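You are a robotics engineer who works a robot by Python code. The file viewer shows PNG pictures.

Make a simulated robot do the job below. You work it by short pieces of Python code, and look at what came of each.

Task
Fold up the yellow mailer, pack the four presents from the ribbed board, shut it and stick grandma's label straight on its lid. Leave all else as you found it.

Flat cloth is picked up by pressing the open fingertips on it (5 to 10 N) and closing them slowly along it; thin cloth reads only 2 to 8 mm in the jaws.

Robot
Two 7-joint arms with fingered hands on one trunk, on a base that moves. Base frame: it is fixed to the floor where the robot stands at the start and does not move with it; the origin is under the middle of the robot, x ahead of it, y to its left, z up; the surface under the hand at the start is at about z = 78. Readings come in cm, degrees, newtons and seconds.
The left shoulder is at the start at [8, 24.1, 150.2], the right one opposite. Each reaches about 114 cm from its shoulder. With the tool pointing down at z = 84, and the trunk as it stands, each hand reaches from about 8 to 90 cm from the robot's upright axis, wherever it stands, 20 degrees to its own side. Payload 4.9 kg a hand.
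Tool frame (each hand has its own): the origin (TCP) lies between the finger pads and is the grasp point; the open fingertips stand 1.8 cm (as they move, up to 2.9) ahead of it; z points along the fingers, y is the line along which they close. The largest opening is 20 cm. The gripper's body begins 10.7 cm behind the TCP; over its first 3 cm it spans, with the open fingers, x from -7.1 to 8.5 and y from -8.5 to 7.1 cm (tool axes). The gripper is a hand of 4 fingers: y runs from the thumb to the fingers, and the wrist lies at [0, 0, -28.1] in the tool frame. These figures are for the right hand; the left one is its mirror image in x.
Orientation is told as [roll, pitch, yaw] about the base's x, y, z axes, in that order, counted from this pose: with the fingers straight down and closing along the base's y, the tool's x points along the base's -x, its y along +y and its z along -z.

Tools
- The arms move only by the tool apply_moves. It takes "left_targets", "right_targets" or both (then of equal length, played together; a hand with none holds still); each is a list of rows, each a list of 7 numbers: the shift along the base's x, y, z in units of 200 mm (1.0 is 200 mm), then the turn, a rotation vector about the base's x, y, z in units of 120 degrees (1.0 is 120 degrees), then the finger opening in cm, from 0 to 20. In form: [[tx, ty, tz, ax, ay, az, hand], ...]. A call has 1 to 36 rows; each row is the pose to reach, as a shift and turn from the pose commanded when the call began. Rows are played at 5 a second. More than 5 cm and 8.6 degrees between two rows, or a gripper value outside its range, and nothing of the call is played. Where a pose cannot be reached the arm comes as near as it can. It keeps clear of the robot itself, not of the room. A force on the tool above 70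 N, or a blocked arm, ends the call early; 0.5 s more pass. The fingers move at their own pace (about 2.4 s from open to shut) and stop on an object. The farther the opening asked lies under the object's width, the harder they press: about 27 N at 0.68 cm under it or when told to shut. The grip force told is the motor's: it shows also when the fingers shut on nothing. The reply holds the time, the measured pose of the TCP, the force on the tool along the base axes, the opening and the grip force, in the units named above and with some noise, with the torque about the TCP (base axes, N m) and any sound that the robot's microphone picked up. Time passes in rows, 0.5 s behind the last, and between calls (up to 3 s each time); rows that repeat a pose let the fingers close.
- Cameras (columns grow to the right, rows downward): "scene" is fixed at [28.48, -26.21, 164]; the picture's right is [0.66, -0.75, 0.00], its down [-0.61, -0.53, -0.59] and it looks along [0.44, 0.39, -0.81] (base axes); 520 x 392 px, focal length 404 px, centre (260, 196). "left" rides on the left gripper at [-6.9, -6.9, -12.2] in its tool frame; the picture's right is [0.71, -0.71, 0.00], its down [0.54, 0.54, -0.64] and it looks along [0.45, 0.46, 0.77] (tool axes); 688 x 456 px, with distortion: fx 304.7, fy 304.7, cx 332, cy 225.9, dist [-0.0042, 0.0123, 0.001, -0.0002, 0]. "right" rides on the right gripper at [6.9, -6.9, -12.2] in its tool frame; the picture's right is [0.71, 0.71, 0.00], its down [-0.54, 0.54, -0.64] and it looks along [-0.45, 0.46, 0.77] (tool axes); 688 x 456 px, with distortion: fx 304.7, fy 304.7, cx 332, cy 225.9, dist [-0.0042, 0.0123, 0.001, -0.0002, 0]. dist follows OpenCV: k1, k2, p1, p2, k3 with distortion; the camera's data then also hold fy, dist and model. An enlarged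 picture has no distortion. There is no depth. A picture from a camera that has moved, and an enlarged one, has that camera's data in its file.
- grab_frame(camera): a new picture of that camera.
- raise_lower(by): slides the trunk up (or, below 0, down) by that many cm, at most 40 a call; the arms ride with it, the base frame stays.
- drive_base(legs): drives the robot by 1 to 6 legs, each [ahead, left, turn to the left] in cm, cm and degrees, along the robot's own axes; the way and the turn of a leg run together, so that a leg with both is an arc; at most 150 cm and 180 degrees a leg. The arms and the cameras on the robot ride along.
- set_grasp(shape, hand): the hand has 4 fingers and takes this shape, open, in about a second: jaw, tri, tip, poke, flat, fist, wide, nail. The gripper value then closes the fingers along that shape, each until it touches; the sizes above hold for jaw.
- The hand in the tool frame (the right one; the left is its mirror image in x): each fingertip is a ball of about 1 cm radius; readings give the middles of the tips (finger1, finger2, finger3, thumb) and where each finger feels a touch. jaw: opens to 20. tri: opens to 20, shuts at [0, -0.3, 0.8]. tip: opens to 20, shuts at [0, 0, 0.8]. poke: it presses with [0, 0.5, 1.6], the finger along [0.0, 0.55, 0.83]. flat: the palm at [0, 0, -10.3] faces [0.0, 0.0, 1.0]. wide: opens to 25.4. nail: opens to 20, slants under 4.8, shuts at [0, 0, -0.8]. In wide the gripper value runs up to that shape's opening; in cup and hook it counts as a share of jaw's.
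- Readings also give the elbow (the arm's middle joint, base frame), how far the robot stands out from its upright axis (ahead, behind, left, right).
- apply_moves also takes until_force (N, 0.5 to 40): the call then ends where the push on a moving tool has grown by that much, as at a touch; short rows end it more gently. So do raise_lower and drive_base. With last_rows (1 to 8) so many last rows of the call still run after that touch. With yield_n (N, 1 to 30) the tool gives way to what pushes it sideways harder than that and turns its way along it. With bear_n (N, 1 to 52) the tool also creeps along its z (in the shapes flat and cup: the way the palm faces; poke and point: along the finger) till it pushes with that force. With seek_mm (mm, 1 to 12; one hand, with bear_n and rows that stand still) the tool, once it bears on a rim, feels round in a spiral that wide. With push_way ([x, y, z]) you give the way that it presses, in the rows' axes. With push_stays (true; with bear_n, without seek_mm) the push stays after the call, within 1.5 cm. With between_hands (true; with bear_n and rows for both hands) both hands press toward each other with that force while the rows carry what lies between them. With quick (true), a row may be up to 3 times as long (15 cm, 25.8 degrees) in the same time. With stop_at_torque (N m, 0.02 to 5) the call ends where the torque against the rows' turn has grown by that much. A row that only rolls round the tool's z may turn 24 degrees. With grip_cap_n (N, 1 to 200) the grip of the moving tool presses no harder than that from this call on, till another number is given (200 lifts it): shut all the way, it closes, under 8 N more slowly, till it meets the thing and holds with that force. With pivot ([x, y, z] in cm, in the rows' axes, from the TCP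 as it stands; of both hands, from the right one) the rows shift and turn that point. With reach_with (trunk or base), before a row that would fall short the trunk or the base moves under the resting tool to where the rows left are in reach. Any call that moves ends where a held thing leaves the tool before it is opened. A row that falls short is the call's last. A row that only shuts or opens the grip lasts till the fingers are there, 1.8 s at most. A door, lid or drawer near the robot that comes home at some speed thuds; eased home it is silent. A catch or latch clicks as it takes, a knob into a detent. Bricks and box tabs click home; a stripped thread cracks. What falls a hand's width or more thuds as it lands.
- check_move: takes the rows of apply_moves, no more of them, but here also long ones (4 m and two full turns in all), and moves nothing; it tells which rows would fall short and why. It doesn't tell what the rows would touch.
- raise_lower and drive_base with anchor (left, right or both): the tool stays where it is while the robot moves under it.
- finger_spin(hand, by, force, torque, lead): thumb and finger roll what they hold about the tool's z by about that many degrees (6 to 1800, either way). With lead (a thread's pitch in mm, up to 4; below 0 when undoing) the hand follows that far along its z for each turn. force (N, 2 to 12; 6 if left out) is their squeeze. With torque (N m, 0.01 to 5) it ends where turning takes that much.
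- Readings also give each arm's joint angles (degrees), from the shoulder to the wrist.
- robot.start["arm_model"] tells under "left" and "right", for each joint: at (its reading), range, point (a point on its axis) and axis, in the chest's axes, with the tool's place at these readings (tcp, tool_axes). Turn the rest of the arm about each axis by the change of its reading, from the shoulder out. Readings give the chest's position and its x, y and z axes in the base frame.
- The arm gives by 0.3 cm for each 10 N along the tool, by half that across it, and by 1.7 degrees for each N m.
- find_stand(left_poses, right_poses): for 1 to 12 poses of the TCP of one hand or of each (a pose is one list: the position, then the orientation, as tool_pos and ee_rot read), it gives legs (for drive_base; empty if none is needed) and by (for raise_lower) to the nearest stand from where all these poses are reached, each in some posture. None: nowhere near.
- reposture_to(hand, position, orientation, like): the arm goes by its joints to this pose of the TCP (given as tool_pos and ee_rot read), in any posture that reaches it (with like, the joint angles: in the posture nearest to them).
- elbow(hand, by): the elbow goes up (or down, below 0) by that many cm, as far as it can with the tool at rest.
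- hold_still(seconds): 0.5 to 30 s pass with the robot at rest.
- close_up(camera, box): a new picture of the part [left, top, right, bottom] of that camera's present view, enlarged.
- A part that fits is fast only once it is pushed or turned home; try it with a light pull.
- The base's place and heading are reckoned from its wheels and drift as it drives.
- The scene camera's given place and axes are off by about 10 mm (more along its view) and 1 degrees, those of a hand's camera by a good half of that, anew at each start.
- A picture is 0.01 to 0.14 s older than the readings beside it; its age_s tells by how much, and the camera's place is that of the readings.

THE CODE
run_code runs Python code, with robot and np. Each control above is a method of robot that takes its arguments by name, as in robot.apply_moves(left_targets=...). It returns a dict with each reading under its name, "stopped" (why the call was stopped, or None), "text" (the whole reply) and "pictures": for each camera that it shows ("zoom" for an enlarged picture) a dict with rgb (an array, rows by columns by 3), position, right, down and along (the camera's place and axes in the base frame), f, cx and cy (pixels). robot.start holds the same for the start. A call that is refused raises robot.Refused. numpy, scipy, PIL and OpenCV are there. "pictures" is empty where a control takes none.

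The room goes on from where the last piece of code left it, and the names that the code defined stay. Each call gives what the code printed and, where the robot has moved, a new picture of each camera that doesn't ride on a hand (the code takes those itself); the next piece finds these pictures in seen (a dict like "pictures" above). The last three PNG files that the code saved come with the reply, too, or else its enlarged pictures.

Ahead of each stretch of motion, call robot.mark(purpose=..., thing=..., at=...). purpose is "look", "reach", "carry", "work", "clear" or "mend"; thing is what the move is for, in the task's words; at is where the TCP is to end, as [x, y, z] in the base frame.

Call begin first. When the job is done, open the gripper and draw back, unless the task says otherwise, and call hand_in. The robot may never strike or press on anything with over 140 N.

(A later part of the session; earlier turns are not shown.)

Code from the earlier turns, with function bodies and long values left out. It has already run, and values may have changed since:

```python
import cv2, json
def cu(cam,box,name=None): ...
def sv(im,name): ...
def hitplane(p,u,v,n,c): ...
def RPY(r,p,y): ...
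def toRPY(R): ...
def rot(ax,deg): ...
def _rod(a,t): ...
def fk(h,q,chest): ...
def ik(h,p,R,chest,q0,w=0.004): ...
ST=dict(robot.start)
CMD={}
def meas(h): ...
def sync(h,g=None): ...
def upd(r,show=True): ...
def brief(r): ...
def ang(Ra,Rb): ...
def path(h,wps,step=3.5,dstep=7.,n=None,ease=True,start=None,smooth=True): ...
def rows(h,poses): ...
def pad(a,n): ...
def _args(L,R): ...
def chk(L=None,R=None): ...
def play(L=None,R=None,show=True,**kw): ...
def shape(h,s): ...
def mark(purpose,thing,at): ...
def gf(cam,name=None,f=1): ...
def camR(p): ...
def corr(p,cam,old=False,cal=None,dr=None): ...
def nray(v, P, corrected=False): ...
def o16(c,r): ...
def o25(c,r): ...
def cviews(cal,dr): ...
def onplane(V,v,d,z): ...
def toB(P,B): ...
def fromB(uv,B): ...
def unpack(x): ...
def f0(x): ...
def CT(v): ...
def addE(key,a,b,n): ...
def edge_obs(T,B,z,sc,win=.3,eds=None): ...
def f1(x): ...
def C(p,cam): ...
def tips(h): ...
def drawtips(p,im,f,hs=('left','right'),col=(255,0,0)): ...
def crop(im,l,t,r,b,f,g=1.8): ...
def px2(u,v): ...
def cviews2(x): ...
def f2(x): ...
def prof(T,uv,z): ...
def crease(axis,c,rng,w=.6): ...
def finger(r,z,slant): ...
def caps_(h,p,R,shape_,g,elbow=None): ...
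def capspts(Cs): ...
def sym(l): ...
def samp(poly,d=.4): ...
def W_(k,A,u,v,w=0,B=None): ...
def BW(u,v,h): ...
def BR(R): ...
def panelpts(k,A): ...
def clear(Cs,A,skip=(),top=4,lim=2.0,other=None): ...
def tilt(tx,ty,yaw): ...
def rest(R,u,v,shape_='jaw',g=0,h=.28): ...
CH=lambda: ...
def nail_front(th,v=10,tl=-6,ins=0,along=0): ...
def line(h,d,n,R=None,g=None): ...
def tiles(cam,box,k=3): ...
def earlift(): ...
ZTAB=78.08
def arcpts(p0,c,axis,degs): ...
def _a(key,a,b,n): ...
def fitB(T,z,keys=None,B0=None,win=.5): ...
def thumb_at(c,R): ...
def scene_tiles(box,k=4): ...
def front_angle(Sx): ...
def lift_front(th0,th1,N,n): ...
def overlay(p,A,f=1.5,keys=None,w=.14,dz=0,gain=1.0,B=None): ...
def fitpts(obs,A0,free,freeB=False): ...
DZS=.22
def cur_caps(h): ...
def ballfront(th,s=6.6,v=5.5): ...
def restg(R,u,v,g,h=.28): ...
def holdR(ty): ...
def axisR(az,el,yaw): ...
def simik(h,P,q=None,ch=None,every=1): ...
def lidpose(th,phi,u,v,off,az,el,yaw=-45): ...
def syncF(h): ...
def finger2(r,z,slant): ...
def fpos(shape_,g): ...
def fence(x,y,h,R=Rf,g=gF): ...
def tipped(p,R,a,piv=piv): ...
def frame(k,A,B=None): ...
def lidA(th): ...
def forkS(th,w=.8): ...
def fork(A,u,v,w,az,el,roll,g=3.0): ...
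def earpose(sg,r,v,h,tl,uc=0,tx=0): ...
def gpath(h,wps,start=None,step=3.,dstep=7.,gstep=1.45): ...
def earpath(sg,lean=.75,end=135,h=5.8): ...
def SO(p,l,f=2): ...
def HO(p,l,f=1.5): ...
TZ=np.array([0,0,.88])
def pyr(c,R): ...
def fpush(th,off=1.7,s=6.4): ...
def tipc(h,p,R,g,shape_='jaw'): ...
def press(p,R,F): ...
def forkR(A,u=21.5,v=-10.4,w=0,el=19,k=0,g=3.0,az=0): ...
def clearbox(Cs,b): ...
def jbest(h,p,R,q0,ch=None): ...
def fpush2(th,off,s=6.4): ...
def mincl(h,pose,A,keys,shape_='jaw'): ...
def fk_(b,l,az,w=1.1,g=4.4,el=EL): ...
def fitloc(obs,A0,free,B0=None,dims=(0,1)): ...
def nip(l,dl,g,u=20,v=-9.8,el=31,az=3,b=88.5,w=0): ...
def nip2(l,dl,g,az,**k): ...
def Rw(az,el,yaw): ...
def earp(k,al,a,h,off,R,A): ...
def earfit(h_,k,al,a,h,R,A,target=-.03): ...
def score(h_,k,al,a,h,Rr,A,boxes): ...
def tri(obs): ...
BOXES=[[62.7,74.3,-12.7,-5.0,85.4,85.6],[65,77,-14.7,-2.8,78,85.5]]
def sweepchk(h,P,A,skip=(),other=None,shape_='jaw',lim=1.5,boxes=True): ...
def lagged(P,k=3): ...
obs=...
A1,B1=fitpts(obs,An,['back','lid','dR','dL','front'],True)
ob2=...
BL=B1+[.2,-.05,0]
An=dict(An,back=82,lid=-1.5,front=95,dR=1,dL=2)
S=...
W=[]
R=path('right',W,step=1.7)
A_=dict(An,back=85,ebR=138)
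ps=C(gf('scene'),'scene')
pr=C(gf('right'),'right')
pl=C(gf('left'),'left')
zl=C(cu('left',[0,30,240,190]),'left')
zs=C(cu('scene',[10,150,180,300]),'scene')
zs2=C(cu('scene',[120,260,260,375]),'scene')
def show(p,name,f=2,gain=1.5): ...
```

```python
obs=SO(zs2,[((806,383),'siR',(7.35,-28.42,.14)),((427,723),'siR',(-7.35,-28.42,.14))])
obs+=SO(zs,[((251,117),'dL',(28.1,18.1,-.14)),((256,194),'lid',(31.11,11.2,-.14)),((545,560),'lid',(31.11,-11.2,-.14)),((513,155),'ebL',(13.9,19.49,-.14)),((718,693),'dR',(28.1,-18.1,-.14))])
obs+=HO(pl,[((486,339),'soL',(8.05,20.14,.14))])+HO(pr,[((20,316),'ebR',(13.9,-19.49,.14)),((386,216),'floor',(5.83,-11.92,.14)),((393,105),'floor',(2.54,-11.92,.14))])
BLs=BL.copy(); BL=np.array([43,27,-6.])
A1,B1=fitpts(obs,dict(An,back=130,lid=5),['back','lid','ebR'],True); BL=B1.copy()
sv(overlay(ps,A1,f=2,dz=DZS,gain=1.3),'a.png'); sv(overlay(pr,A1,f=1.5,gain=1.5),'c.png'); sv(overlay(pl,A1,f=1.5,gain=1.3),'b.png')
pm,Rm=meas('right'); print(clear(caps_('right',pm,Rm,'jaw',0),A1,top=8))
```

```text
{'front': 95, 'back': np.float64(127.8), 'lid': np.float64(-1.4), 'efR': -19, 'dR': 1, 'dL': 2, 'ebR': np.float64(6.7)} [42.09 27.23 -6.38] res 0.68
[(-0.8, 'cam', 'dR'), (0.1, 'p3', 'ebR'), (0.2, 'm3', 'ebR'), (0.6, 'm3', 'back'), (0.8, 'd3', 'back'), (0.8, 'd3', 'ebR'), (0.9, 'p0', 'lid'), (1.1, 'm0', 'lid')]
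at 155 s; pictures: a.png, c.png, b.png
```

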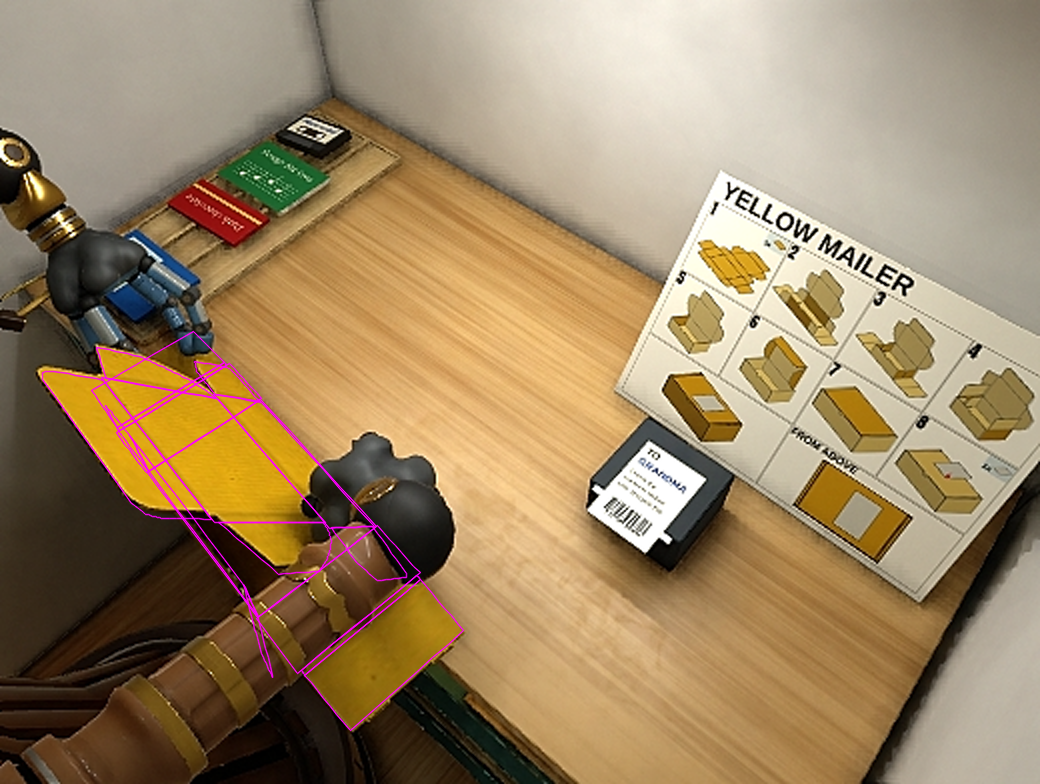

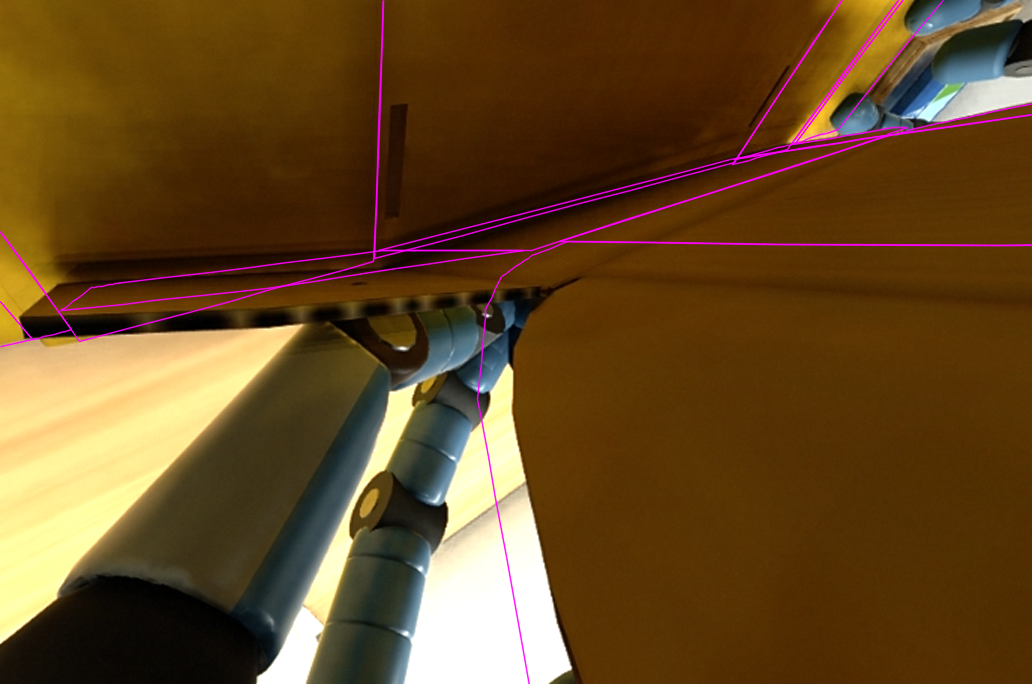

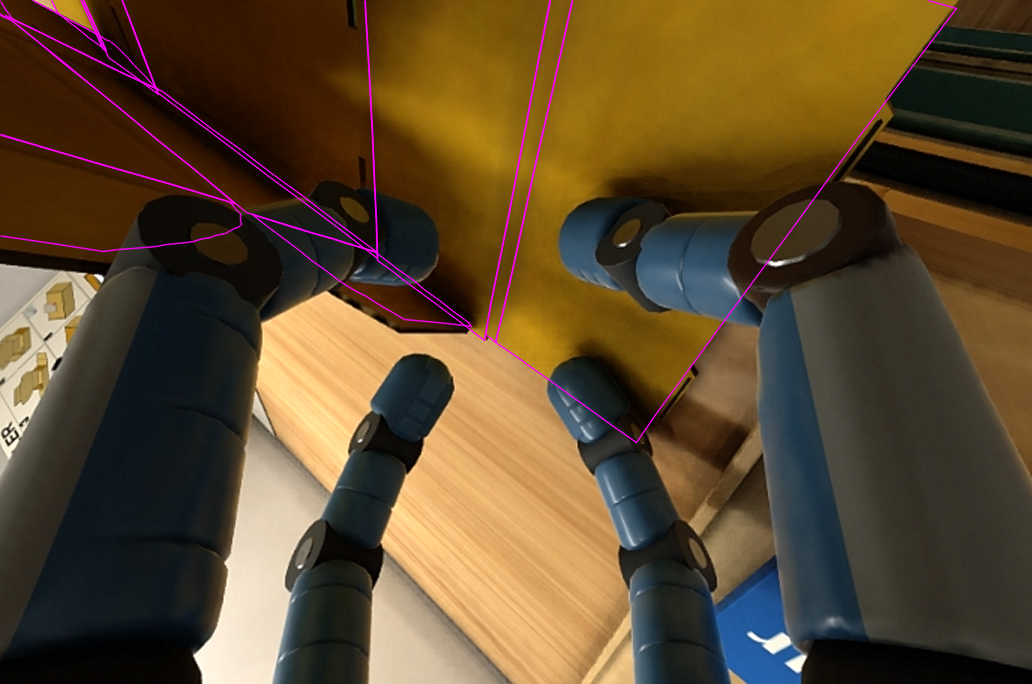

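```python
A1=dict(A1,back=125,ebR=9,lid=1)
def toBl(p): return rot('z',-BL[2]+1e-9)@(np.array(p)-[BL[0],BL[1],ZTAB])
def azel(R):
    a=BR(np.eye(3)).T@(-R[:,2]); return round(float(np.degrees(np.arctan2(a[1],a[0])))),round(float(np.degrees(np.arcsin(a[2]))))
print(toBl(pm+Rm@TZ).round(2),azel(Rm),clear(caps_('right',pm,Rm,'jaw',0),A1,top=8))
ev=BR(np.eye(3))[:,1]; eu=BR(np.eye(3))[:,0]
for d in (2,4,6,8):
    print(d,clear(caps_('right',pm-ev*d+eu*.1*d,Rm,'jaw',0),A1,top=5))
W=[]
for b,al,az,el in ((120,8,-100,49),(108,6,-96,49),(97,3,-92,49),(86,0,-90,49)):
    A_=dict(A1,back=b); s,off=earfit('right','ebR',al,5.5,4.4,Rw(az,el,-45),A_); W.append(s); Cs=caps_('right',s[0],s[1],'jaw',0)
    print(b,round(off,2),toBl(s[0]+s[1]@TZ).round(1),clear(Cs,dict(A_,ebR=al),top=4,lim=2.5),min(clearbox(Cs,b_) for b_ in BOXES))
```

```text
[ 8.7  -8.85  4.11] (-104, 50) [(-0.7, 'cam', 'dR'), (-0.1, 'p3', 'ebR'), (0.1, 'm3', 'ebR'), (0.4, 'm3', 'back'), (0.5, 'p0', 'lid'), (0.6, 'd3', 'back'), (0.6, 'd3', 'ebR'), (0.7, 'm0', 'lid')]
2 [(0.4, 'p3', 'ebR'), (0.6, 'm3', 'ebR'), (0.7, 'p0', 'dR'), (0.9, 'm0', 'dR'), (0.9, 'p0', 'lid')]
4 [(0.9, 'p0', 'dR'), (0.9, 'p3', 'ebR'), (1.0, 'm3', 'ebR'), (1.1, 'm0', 'dR'), (1.4, 'm0', 'ebR')]
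6 [(1.3, 'p0', 'dR'), (1.4, 'm0', 'dR'), (1.7, 'm3', 'ebR'), (1.9, 'd3', 'ebR'), (1.9, 'm0', 'ebR')]
8 []
120 2.03 [  6.8 -17.7   4.6] [(-0.0, 'd3', 'ebR'), (0.3, 'd0', 'ebR'), (0.3, 'm3', 'ebR'), (0.5, 'p0', 'dR')] (13.5, 'p2')
108 2.2 [  8.1 -17.7   4.8] [(-0.0, 'd3', 'ebR'), (0.2, 'd0', 'ebR'), (0.3, 'm3', 'ebR'), (0.4, 'm0', 'ebR')] (11.9, 'p2')
97 2.4 [  9.5 -17.6   4.8] [(-0.0, 'd0', 'ebR'), (-0.0, 'd3', 'ebR'), (0.0, 'm0', 'ebR'), (0.2, 'm3', 'ebR')] (10.2, 'p2')
86 3.11 [ 11.3 -17.5   4.3] [(-0.0, 'm0', 'ebR'), (0.1, 'd0', 'ebR'), (0.4, 'd3', 'ebR'), (0.4, 'm3', 'ebR')] (8.2, 'p2')
at 155 s; pictures: none, as the robot has not moved
```

```python
Wend=(W[3][0]+eu*1.5-ev*.8,W[3][1],0)
R=path('right',[(pm-ev*3.5+eu*.1,Rm,0),W[0],W[1],W[2],W[3],Wend],step=1.7); print(len(R))
mark('mend','back wall of the yellow mailer',R[-1][0])
r=play(None,R)
A_=dict(A1,back=87,ebR=0,lid=0)
ps=C(gf('scene'),'scene'); zs=C(cu('scene',[40,100,240,250]),'scene'); zs2=C(cu('scene',[120,260,260,375]),'scene')
sv(overlay(zs,A_,f=2,dz=DZS,gain=1.5),'a.png'); sv(overlay(zs2,A_,f=2,dz=DZS,gain=1.3),'b.png')
pr=C(gf('right'),'right'); sv(overlay(pr,A_,f=1.5,gain=1.3),'c.png')
```

```text
12
t 158.5 stopped: None | left_touch: [-, -, [4.55, -0.62, 1.5], [0.54, -4.0, 1.9]] / right joints allow a turn about the tool's z of: [230.0, -110.0]
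   L [47.21, 49.66, 81.91] [30.9, -27.3, -136.8] F [-3.6, 3.5, 33.6] op 6.0 gf 0.0 q [2, -13, 17, 91, 43, -90, -63] el [8, 54, 116]
   R [52.53, 7.07, 82.94] [31.3, 27.7, -43.7] F [-0.9, 0.0, 0.2] op 0.0 gf 27.0 q [-17, -8, 35, 87, 45, -90, -60] el [13, 2, 116]
at 158 s; pictures: scene, a.png, b.png, c.png
```

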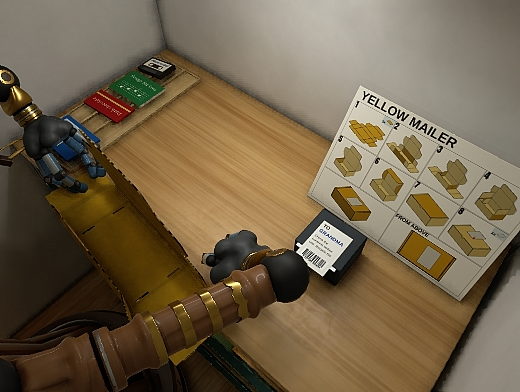

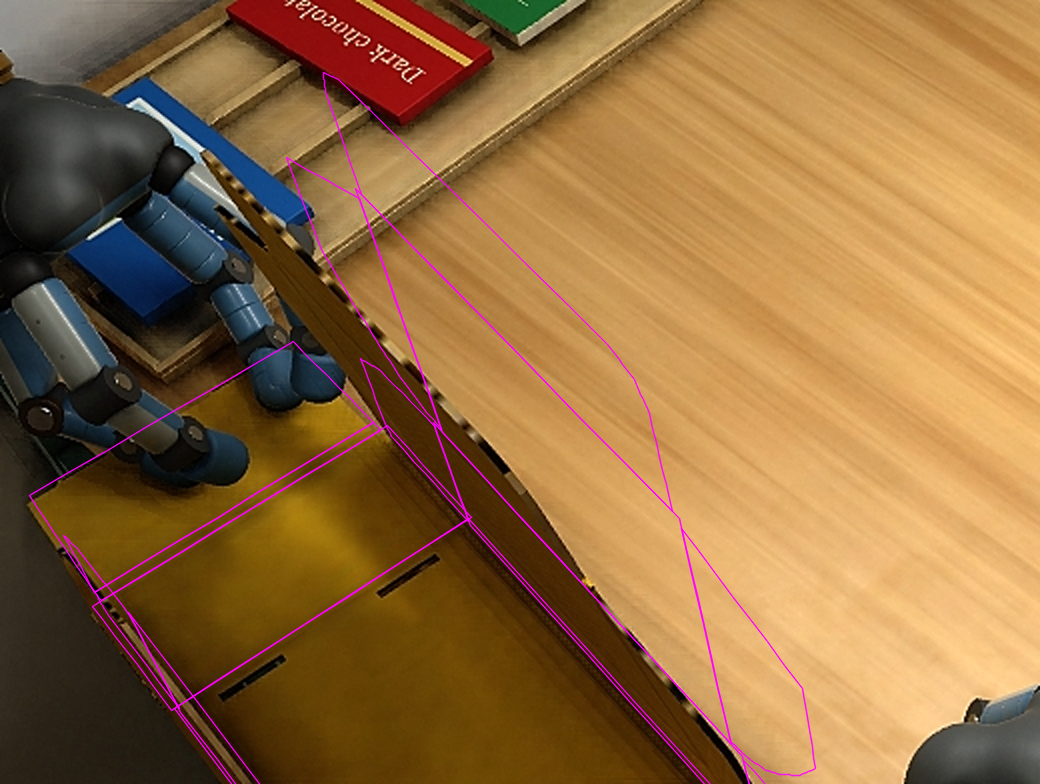

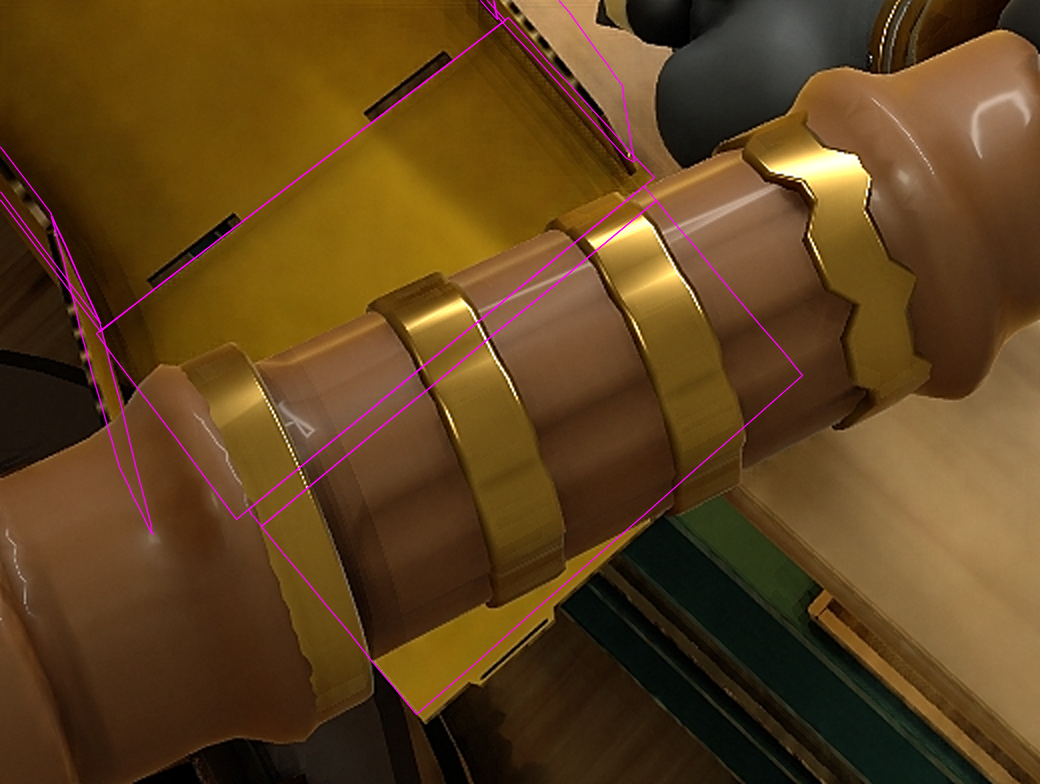

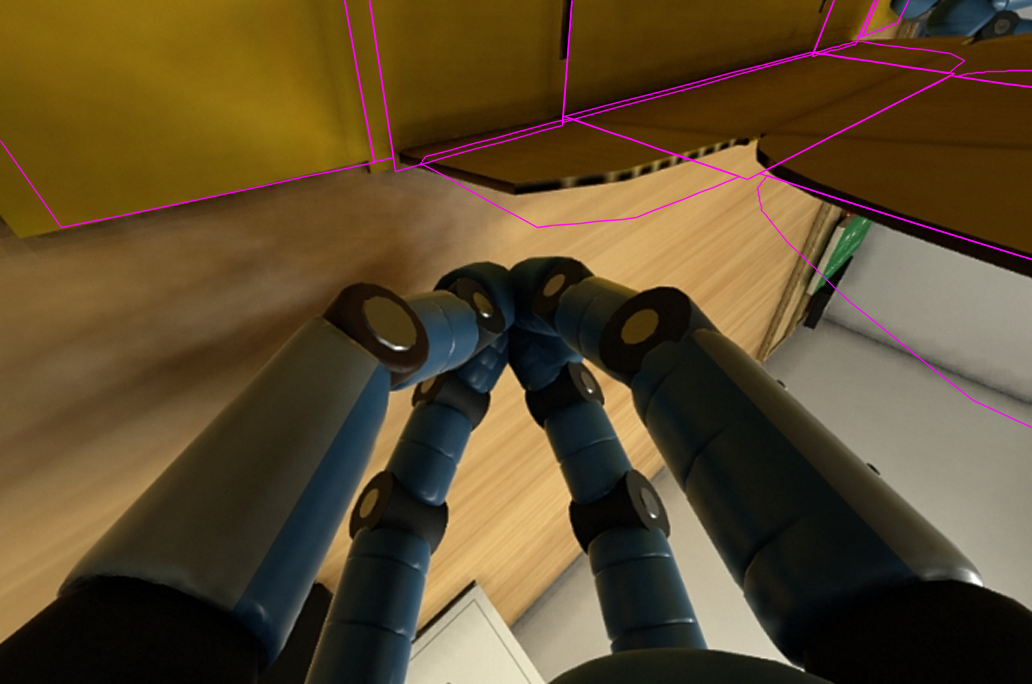

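```python
obs=SO(zs2,[((426,723),'siR',(-7.35,-28.42,.14)),((451,59),'floor',(5.83,-11.92,.14)),((372,121),'floor',(2.54,-11.92,.14)),((241,221),'floor',(-2.54,-11.92,.14))])
obs+=SO(zs,[((28,503),'siL',(-7.35,28.42,.14)),((435,554),'floor',(5.83,11.92,.14)),((377,594),'floor',(2.54,11.92,.14)),((281,655),'floor',(-2.54,11.92,.14)),((214,208),'dL',(28.1,18.1,.14)),((587,582),'lid',(31.11,-11.2,.14)),((58,551),'efL',(-13.9,19.49,-.14))])
A1,B1=fitpts(obs,dict(A1,back=100,lid=2,ebR=0),['back','lid','front'],True)
ob2=HO(pr,[((370,172),'soR',(8.05,-20.14,.14)),((399,155),'ebR',(8.6,-19.49,.14)),((515,183),'ebR',(13.9,-19.49,.14)),((561,59),'floor',(5.83,-11.92,.14)),((745,140),'back',(15.6,-12.02,.14))])
fitloc(ob2,A1,['back','ebR'],B0=B1)
sv(overlay(zs,A1,f=2,dz=DZS,gain=1.5,B=B1),'a.png'); sv(overlay(pr,A1,f=1.5,gain=1.3,B=B1),'c.png')
```

```text
{'front': np.float64(94.9), 'back': np.float64(97.1), 'lid': np.float64(-0.8), 'efR': -19, 'dR': 1, 'dL': 2, 'ebR': 0} [41.9  26.85 -5.99] res 0.31
{'back': np.float64(95.6), 'ebR': np.float64(1.9)} [-0.12 -0.38] res 0.09
at 158 s; pictures: a.png, c.png
```

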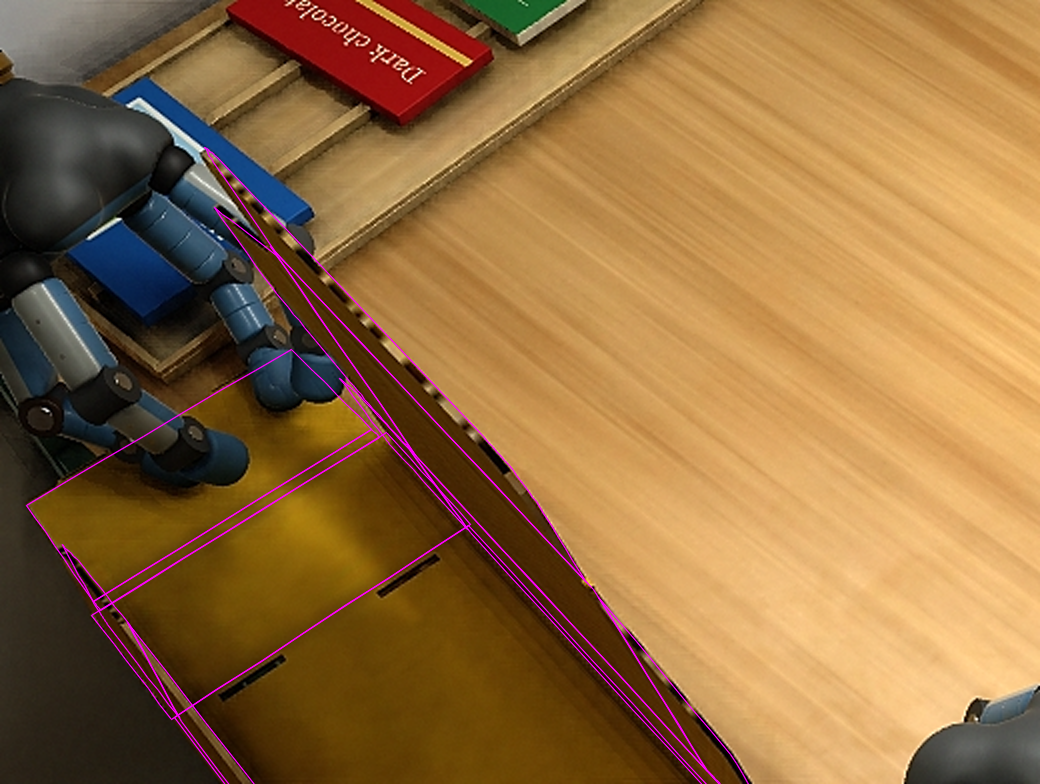

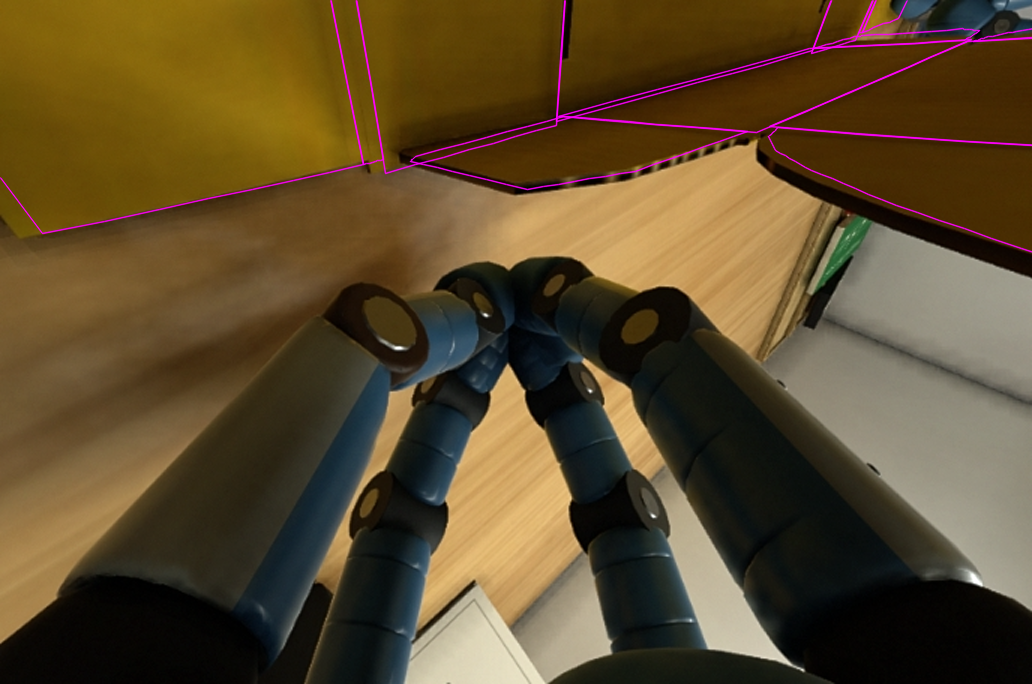

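```python
BL=B1+[0,-.15,0]; An=dict(A1,back=96.3,lid=-.8,front=95,ebR=1.5)
for g in (0,4,8,10,11,12,13,14): print(g,np.round(fpos('jaw',g)[0],2).tolist())
def vert(u,v,h,g,tx=0,ty=0,yaw=-45):
    R=BR(tilt(tx,ty,yaw)); T=tipc('right',np.zeros(3),R,g); return BW(u,v,h)-np.r_[T[:,:2].mean(0),T[:,2].min()],R,g
for g in (9,10,11,12,13):
    s=vert(0,-4.5,1.35,g); print(g,clear(caps_('right',s[0],s[1],'jaw',g),dict(An,back=90,front=90,lid=0),skip=('floor','table','soR'),top=6,lim=2.5))
for g,tx,u in ((5,-8,.3),(6,-8,.3),(7,-8,.3),(7,-6,0)):
    s=vert(u,-4.5,1.9,g,tx); print(g,tx,clear(caps_('right',s[0],s[1],'jaw',g),An,skip=('floor','table','soR'),top=6,lim=2.5), ik('right',s[0],s[1],CH(),np.array(ST['right_joint angles']))[0].round())
```

```text
0 [[5.6, -11.7], [5.11, -5.07], [2.55, -1.8], [1.0, 0.88]]
4 [[5.6, -11.7], [6.96, -5.19], [4.41, -1.92], [3.0, 0.85]]
8 [[5.6, -11.7], [8.13, -5.55], [6.01, -1.98], [5.0, 0.95]]
10 [[5.6, -11.7], [8.57, -5.75], [6.8, -1.99], [6.0, 1.0]]
11 [[5.6, -11.7], [8.78, -5.86], [7.2, -2.02], [6.5, 1.0]]
12 [[5.6, -11.7], [8.96, -5.96], [7.59, -2.04], [7.0, 1.0]]
13 [[5.6, -11.7], [9.12, -6.05], [7.98, -2.06], [7.5, 1.0]]
14 [[5.6, -11.7], [9.24, -6.14], [8.38, -2.08], [8.0, 1.0]]
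9 [(0.6, 'p0', 'front'), (0.6, 'p1', 'back'), (0.6, 'p1', 'lid'), (0.6, 'p2', 'back'), (0.6, 'p2', 'lid'), (0.6, 'p3', 'front')]
10 [(0.4, 'p0', 'front'), (0.4, 'p1', 'back'), (0.4, 'p1', 'lid'), (0.4, 'p2', 'back'), (0.4, 'p2', 'lid'), (0.4, 'p3', 'front')]
11 [(0.3, 'p0', 'front'), (0.3, 'p1', 'back'), (0.3, 'p1', 'lid'), (0.3, 'p2', 'back'), (0.3, 'p2', 'dR'), (0.3, 'p2', 'lid')]
12 [(0.1, 'p2', 'lid'), (0.2, 'p0', 'front'), (0.2, 'p1', 'back'), (0.2, 'p1', 'lid'), (0.2, 'p2', 'back'), (0.2, 'p2', 'dR')]
13 [(0.0, 'p1', 'lid'), (0.0, 'p2', 'lid'), (0.1, 'p0', 'front'), (0.1, 'p1', 'back'), (0.1, 'p2', 'back'), (0.1, 'p2', 'dR')]
5 -8 [(0.2, 'p0', 'front'), (0.2, 'p3', 'front'), (0.3, 'm0', 'front'), (0.3, 'm3', 'front'), (1.0, 'p1', 'lid'), (1.0, 'p2', 'lid')] [-31. -20.  -4. 105.  -7. -79.  -3.]
6 -8 [(-0.1, 'p0', 'front'), (-0.1, 'p3', 'front'), (0.1, 'm0', 'front'), (0.1, 'm3', 'front'), (0.7, 'p1', 'lid'), (0.7, 'p2', 'lid')] [-31. -20.  -4. 105.  -7. -79.  -3.]
7 -8 [(-0.3, 'p0', 'front'), (-0.3, 'p3', 'front'), (-0.1, 'm0', 'front'), (-0.1, 'm3', 'front'), (0.5, 'p1', 'lid'), (0.5, 'p2', 'lid')] [-31. -20.  -4. 105.  -7. -79.  -3.]
7 -6 [(-0.4, 'p0', 'front'), (-0.4, 'p3', 'front'), (-0.2, 'm0', 'front'), (-0.2, 'm3', 'front'), (0.6, 'p1', 'lid'), (0.6, 'p2', 'lid')] [-32. -20.  -3. 104.  -5. -81.  -4.]
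at 158 s; pictures: none, as the robot has not moved
```

```python
Rc=CMD['right'][1]
P1=pyr(BW(10.5,-23.2,4.6),Rc); P2=pyr(BW(3.5,-22.5,4.2),BR(tilt(-3,-38,-45)))
P3=vert(.8,-17,3,0,-5,-24); P4=vert(.55,-9.5,2.2,2,-5.5,-8); P5=vert(.45,-4.5,1.8,4,-5,0)
R=path('right',[P1,P2,P3,P4,P5],step=2.8); n1=len(R)
P6=vert(0,-4.5,1.5,13.6)
R+=path('right',[P6],start=R[-1],n=7,ease=False); R+=[R[-1]]*2
pm,Rm=meas('left')
Lw=(np.array([53.,50.5,84.]),tilt(0,41,-135),0)
L=[tuple(CMD['left'])]*(n1-1)+[(pm+[0,0,.2],Rm,6),(pm+[0,0,1.3],Rm,6)]; L+=gpath('left',[(pm+[1,.3,2.6],Rm,4),Lw],start=L[-1],step=1.5,gstep=1.)
print(len(L),len(R))
sweepchk('right',R[:n1+3],An,skip=('floor','table','soR','siR','stR'),other=L); sweepchk('left',lagged(L)[n1:],An); o=simik('right',R,every=4); c=chk(L,R)
```

```text
21 23
   0 [52.1  4.6 83.2] [ 32.  28. -43.] 0.0 [] 
   1 [51.1  2.7 83.3] [ 32.  28. -43.] 0.0 [] 
   2 [49.8  2.  83.3] [ 32.  28. -43.] 0.0 [] 
   3 [47.6  2.2 83.3] [ 31.  26. -44.] 0.0 [] 
   4 [44.7  2.7 83.1] [ 31.  25. -44.] 0.0 [] 
   5 [42.7  3.6 82.9] [ 30.  23. -45.] 0.0 [] 
   6 [41.5  5.9 82.6] [ 25.  19. -47.] 0.0 [] 
   7 [40.8  8.9 82.3] [ 21.  14. -48.] 0.0 [(1.0, 'p1', 'dR'), (1.1, 'k1', 'dR')] 
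   8 [40.9 11.5 82. ] [ 17.  10. -49.] 0.6 [(0.7, 'k1', 'dR'), (1.2, 'p1', 'dR')] 
   9 [41.1 14.  81.7] [ 14.   6. -50.] 1.2 [(0.9, 'k1', 'dR'), (1.1, 'k2', 'dR'), (1.2, 'k1', 'lid')] 
   10 [41.3 16.3 81.5] [ 11.   3. -51.] 1.8 [(1.0, 'k1', 'lid'), (1.0, 'k2', 'dR'), (1.2, 'p1', 'lid')] 
   11 [41.5 18.4 81.3] [  8.   0. -51.] 2.5 [(1.1, 'k1', 'lid'), (1.1, 'k2', 'dR'), (1.1, 'p1', 'lid')] 
   12 [41.6 20.3 81.1] [  6.  -2. -51.] 3.3 [(0.9, 'p1', 'lid'), (0.9, 'p2', 'dR'), (0.9, 'p2', 'lid')] 
   13 [41.8 22.2 80.9] [  4.  -4. -51.] 4.0 [(0.7, 'p1', 'lid'), (0.7, 'p2', 'lid'), (0.8, 'p2', 'back')] 
   14 [41.7 22.2 80.9] [  3.  -3. -51.] 5.4 [(0.4, 'p1', 'lid'), (0.4, 'p2', 'lid'), (0.5, 'p0', 'front')] 
   15 [41.7 22.2 80.8] [  3.  -3. -51.] 6.7 [(0.1, 'p1', 'lid'), (0.1, 'p2', 'lid'), (0.2, 'p0', 'front')] 
   16 [41.6 22.2 80.8] [  2.  -2. -51.] 8.1 [(-0.1, 'p1', 'lid'), (-0.1, 'p2', 'lid'), (0.0, 'm1', 'lid')] 
   0 [47.2 49.7 83.2] [  31.  -27. -137.] 6.0 [(0.9, 'd1', 'ebL'), (1.3, 'd2', 'siL'), (1.3, 'd3', 'siL')] 
   1 [47.6 49.8 84.1] [  31.  -27. -137.] 6.0 [(1.2, 'd1', 'ebL')] 
   2 [48.2 50.  84.5] [  31.  -27. -137.] 6.0 [(1.5, 'd1', 'ebL')] 
   3 [49.  50.1 84.5] [  31.  -27. -138.] 6.0 [] 
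   4 [50.1 50.2 84.4] [  31.  -27. -140.] 5.0 [] 
   5 [51.4 50.4 84.3] [  31.  -28. -141.] 4.0 [] 
   6 [53.  50.5 84. ] [  32.  -28. -143.] 3.0 [] 
   0 [52.1  4.6 83.2] [-16  -7  38  85  43 -93 -64] 0.0 [ 13.   2. 116.]
   4 [44.7  2.7 83.1] [-13 -18  34  94  48 -89 -64] 0.0 [  5.   0. 117.]
   8 [40.9 11.5 82. ] [-13 -28  10 109  24 -73 -39] 0.0 [ -2.   0. 119.]
   12 [41.6 20.3 81.1] [-16 -22  -9 106  -3 -78 -14] 0.0 [  2.   2. 117.]
   16 [41.6 22.2 80.8] [-17 -18 -12 103  -5 -83 -10] 0.0 [  5.   3. 117.]
   20 [41.4 22.2 80.6] [-17 -17 -11 101  -3 -85 -11] 0.0 [  5.   3. 116.]
   22 [41.4 22.2 80.6] [-17 -17 -11 101  -3 -85 -11] 0.0 [  5.   3. 116.]
check: every row is in reach
left fingertips at the last pose, as now bent (base frame): [[50.1, 48.0, 84.7], [55.6, 48.0, 84.7], [55.6, 52.3, 81.0], [50.1, 52.2, 81.1]]
right fingertips at the last pose, as now bent (base frame): [[40.8, 23.1, 79.5], [42.1, 23.0, 79.6], [42.0, 21.6, 79.6], [40.7, 21.8, 79.6]]
at 158 s; pictures: scene
```

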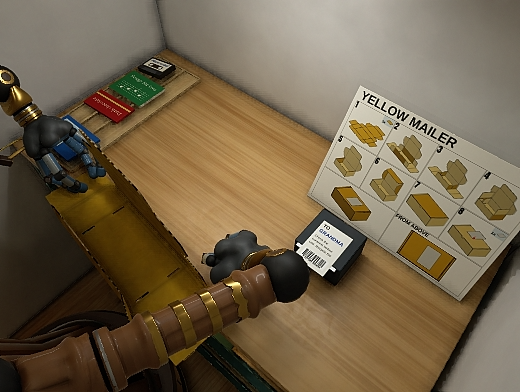

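```python
R=R[:n1]
R+=[vert(.45-.3*k/7,-4.5,1.8-.2*k/7,min(13.6,4+1.6*k),-5+1.5*k/7) for k in range(1,8)]
R+=[vert(.1,-4.5,1.6,13.6,-2.2),vert(.05,-4.5,1.58,13.6,-1),vert(0,-4.5,1.56,13.6,0)]
L=L+[(Lw[0],Lw[1],g) for g in (1.5,0)]
mark('mend','yellow mailer',R[-1][0])
r=play(L,R)
A_=dict(An,back=90,front=90,lid=0)
zs=C(cu('scene',[40,100,240,250]),'scene'); sv(overlay(zs,A_,f=2,dz=DZS,gain=1.5),'a.png')
pr=C(gf('right'),'right'); sv(overlay(pr,A_,f=1.5,gain=1.3),'c.png')
pl=C(gf('left'),'left'); sv(overlay(pl,A_,f=1.5,gain=1.3),'b.png')
```

```text
t 164.4 stopped: None | left joints allow a turn about the tool's z of: [100.0, -240.0] / right joints allow a turn about the tool's z of: [110.0, -200.0]
   L [52.79, 50.57, 83.47] [31.8, -28.1, -143.1] F [-0.3, 0.1, 0.3] op 0.0 gf 26.7 q [1, -4, 19, 84, 40, -97, -67] el [15, 54, 116]
   R [41.37, 22.27, 80.54] [-0.1, 0.2, -51.0] F [0.0, 0.2, 0.4] op 13.51 gf 0.1 q [-17, -18, -11, 102, -3, -85, -11] el [6, 3, 116]
at 164 s; pictures: scene, a.png, c.png, b.png
```

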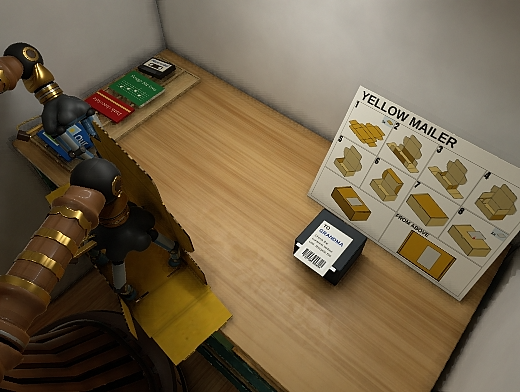

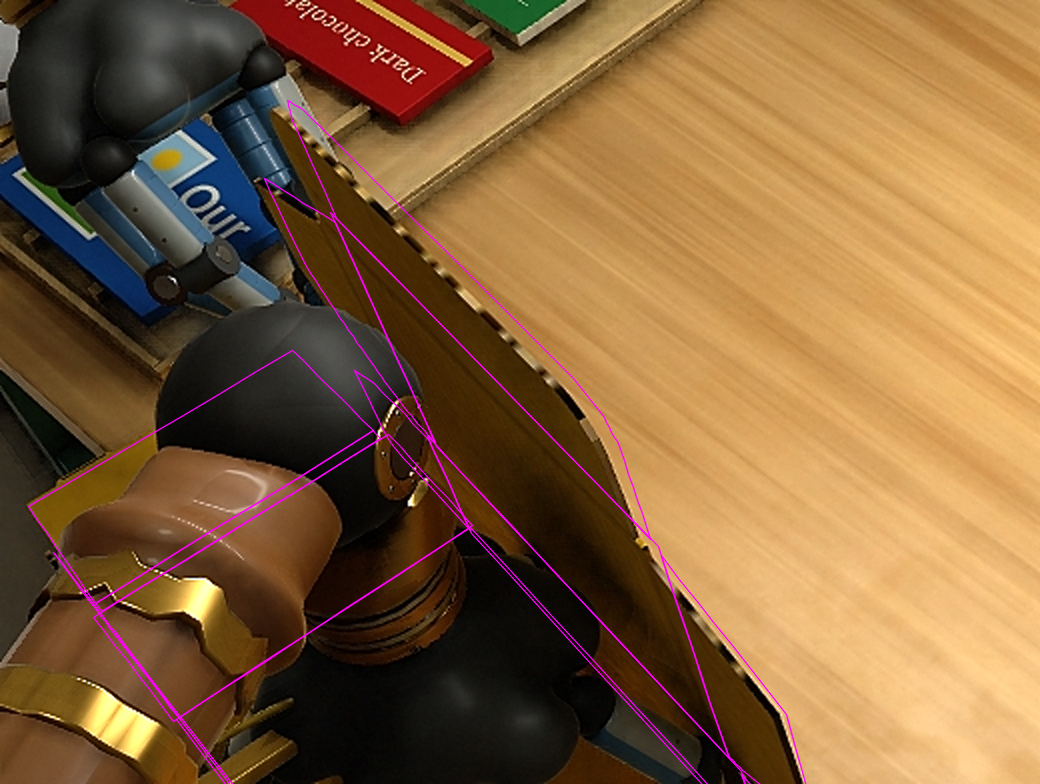

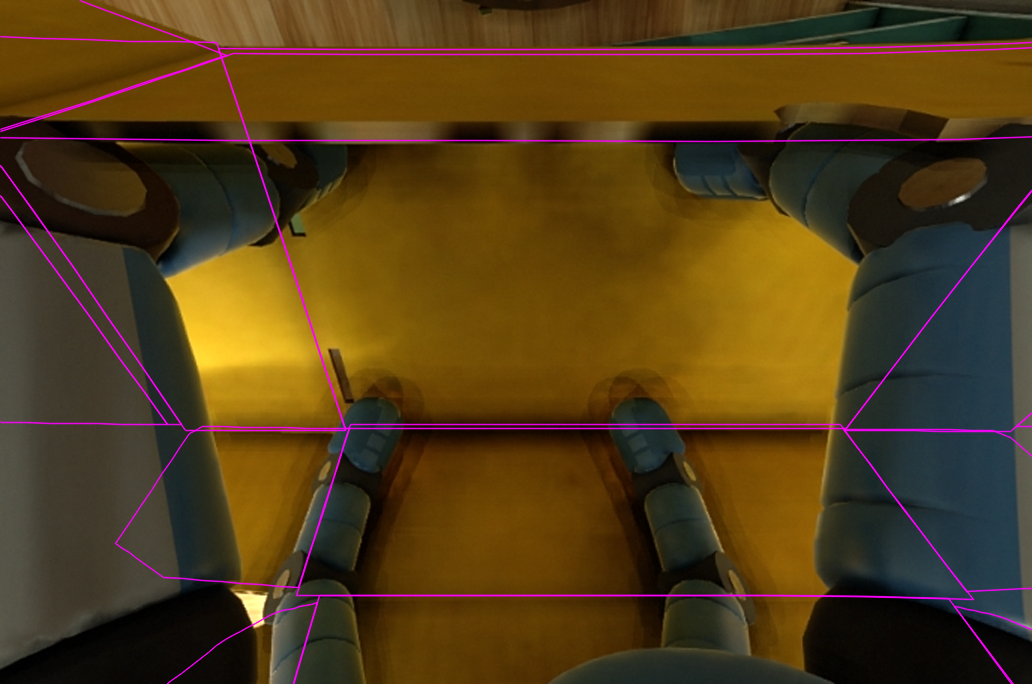

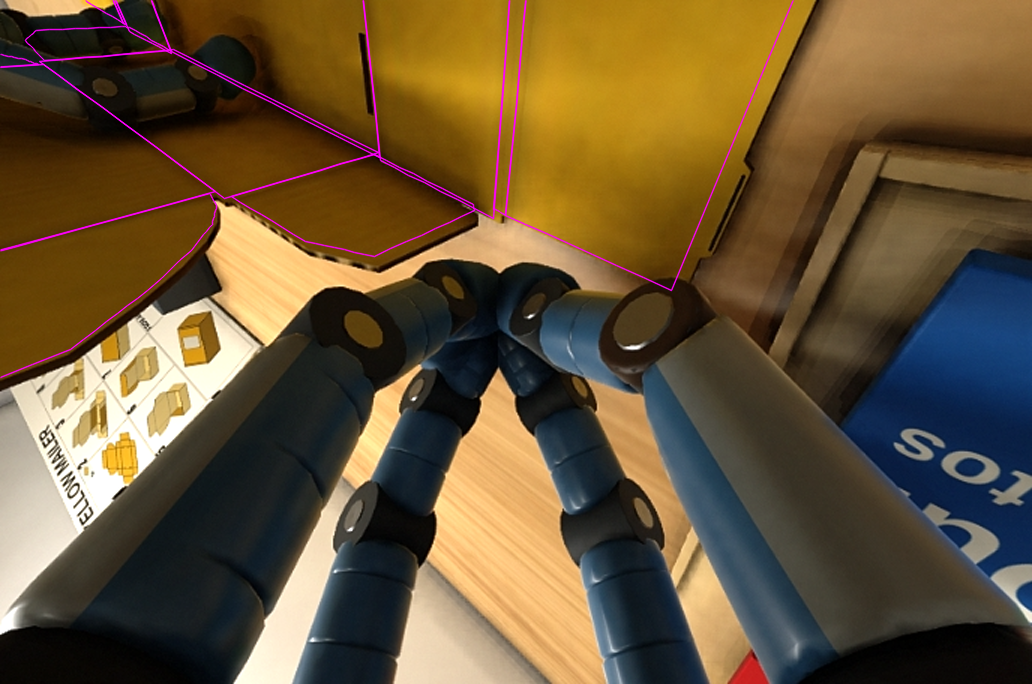

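```python
BLold=BL.copy(); BL=np.array([45.8,26.0,0.])
Pt=vert(0,-4.5,1.56,13.6); print(Pt[0])
R=path('right',[(Pt[0]+[.15,0,0],BR(rot('z',.6))@Pt[1],13.6)],n=7)+[Pt,(Pt[0]-[0,0,.25],Pt[1],13.6)]
mark('mend','yellow mailer',Pt[0])
r=play(None,R)
r=play(None,[tuple(CMD['right'])]*6,bear_n=28,push_way=[0,0,-1],push_stays=True); syncF('right')
A_=dict(An,back=90.5,front=90.5,lid=0)
zs=C(cu('scene',[120,220,280,360]),'scene'); sv(overlay(zs,A_,f=2,dz=DZS,gain=1.3),'a.png')
pr=C(gf('right'),'right'); sv(overlay(pr,A_,f=1.5,gain=1.3),'c.png')
pl=C(gf('left'),'left'); sv(overlay(pl,A_,f=1.5,gain=1.3),'b.png')
```

```text
[45.8  21.5  80.64]
t 166.5 stopped: None | right joints allow a turn about the tool's z of: [200.0, -160.0]
   L [52.78, 50.57, 83.47] [31.8, -28.1, -143.1] F [-0.1, 0.0, 0.3] op 0.0 gf 27.5 q [1, -4, 19, 84, 40, -97, -67] el [15, 54, 116]
   R [45.58, 21.71, 80.3] [-0.5, -0.3, -44.9] F [-0.1, -0.2, 0.1] op 13.51 gf 0.0 q [-17, -13, -8, 99, -2, -86, -19] el [9, 4, 116]
t 168.2 stopped: None | left_mean force: [0.11, -0.09, 0.22] / right_mean force: [-3.33, -1.6, 23.44] / right_still pressing with: 28 / right_touch: [[8.05, -0.01, 1.9], [-0.04, 7.96, 1.95], [-7.94, -0.03, 1.89], -] / right joints allow a turn about the tool's z of: [200.0, -160.0]
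   L [52.82, 50.44, 83.36] [31.8, -28.1, -143.1] F [0.7, -0.1, 0.1] op 0.0 gf 27.3 q [1, -4, 19, 84, 40, -97, -67] el [16, 55, 115]
   R [45.89, 21.62, 80.2] [0.4, 0.1, -44.9] F [-4.3, -1.5, 28.8] op 13.59 gf 0.0 q [-17, -13, -8, 98, -2, -85, -19] el [9, 4, 116]
at 168 s; pictures: scene, a.png, c.png, b.png
```

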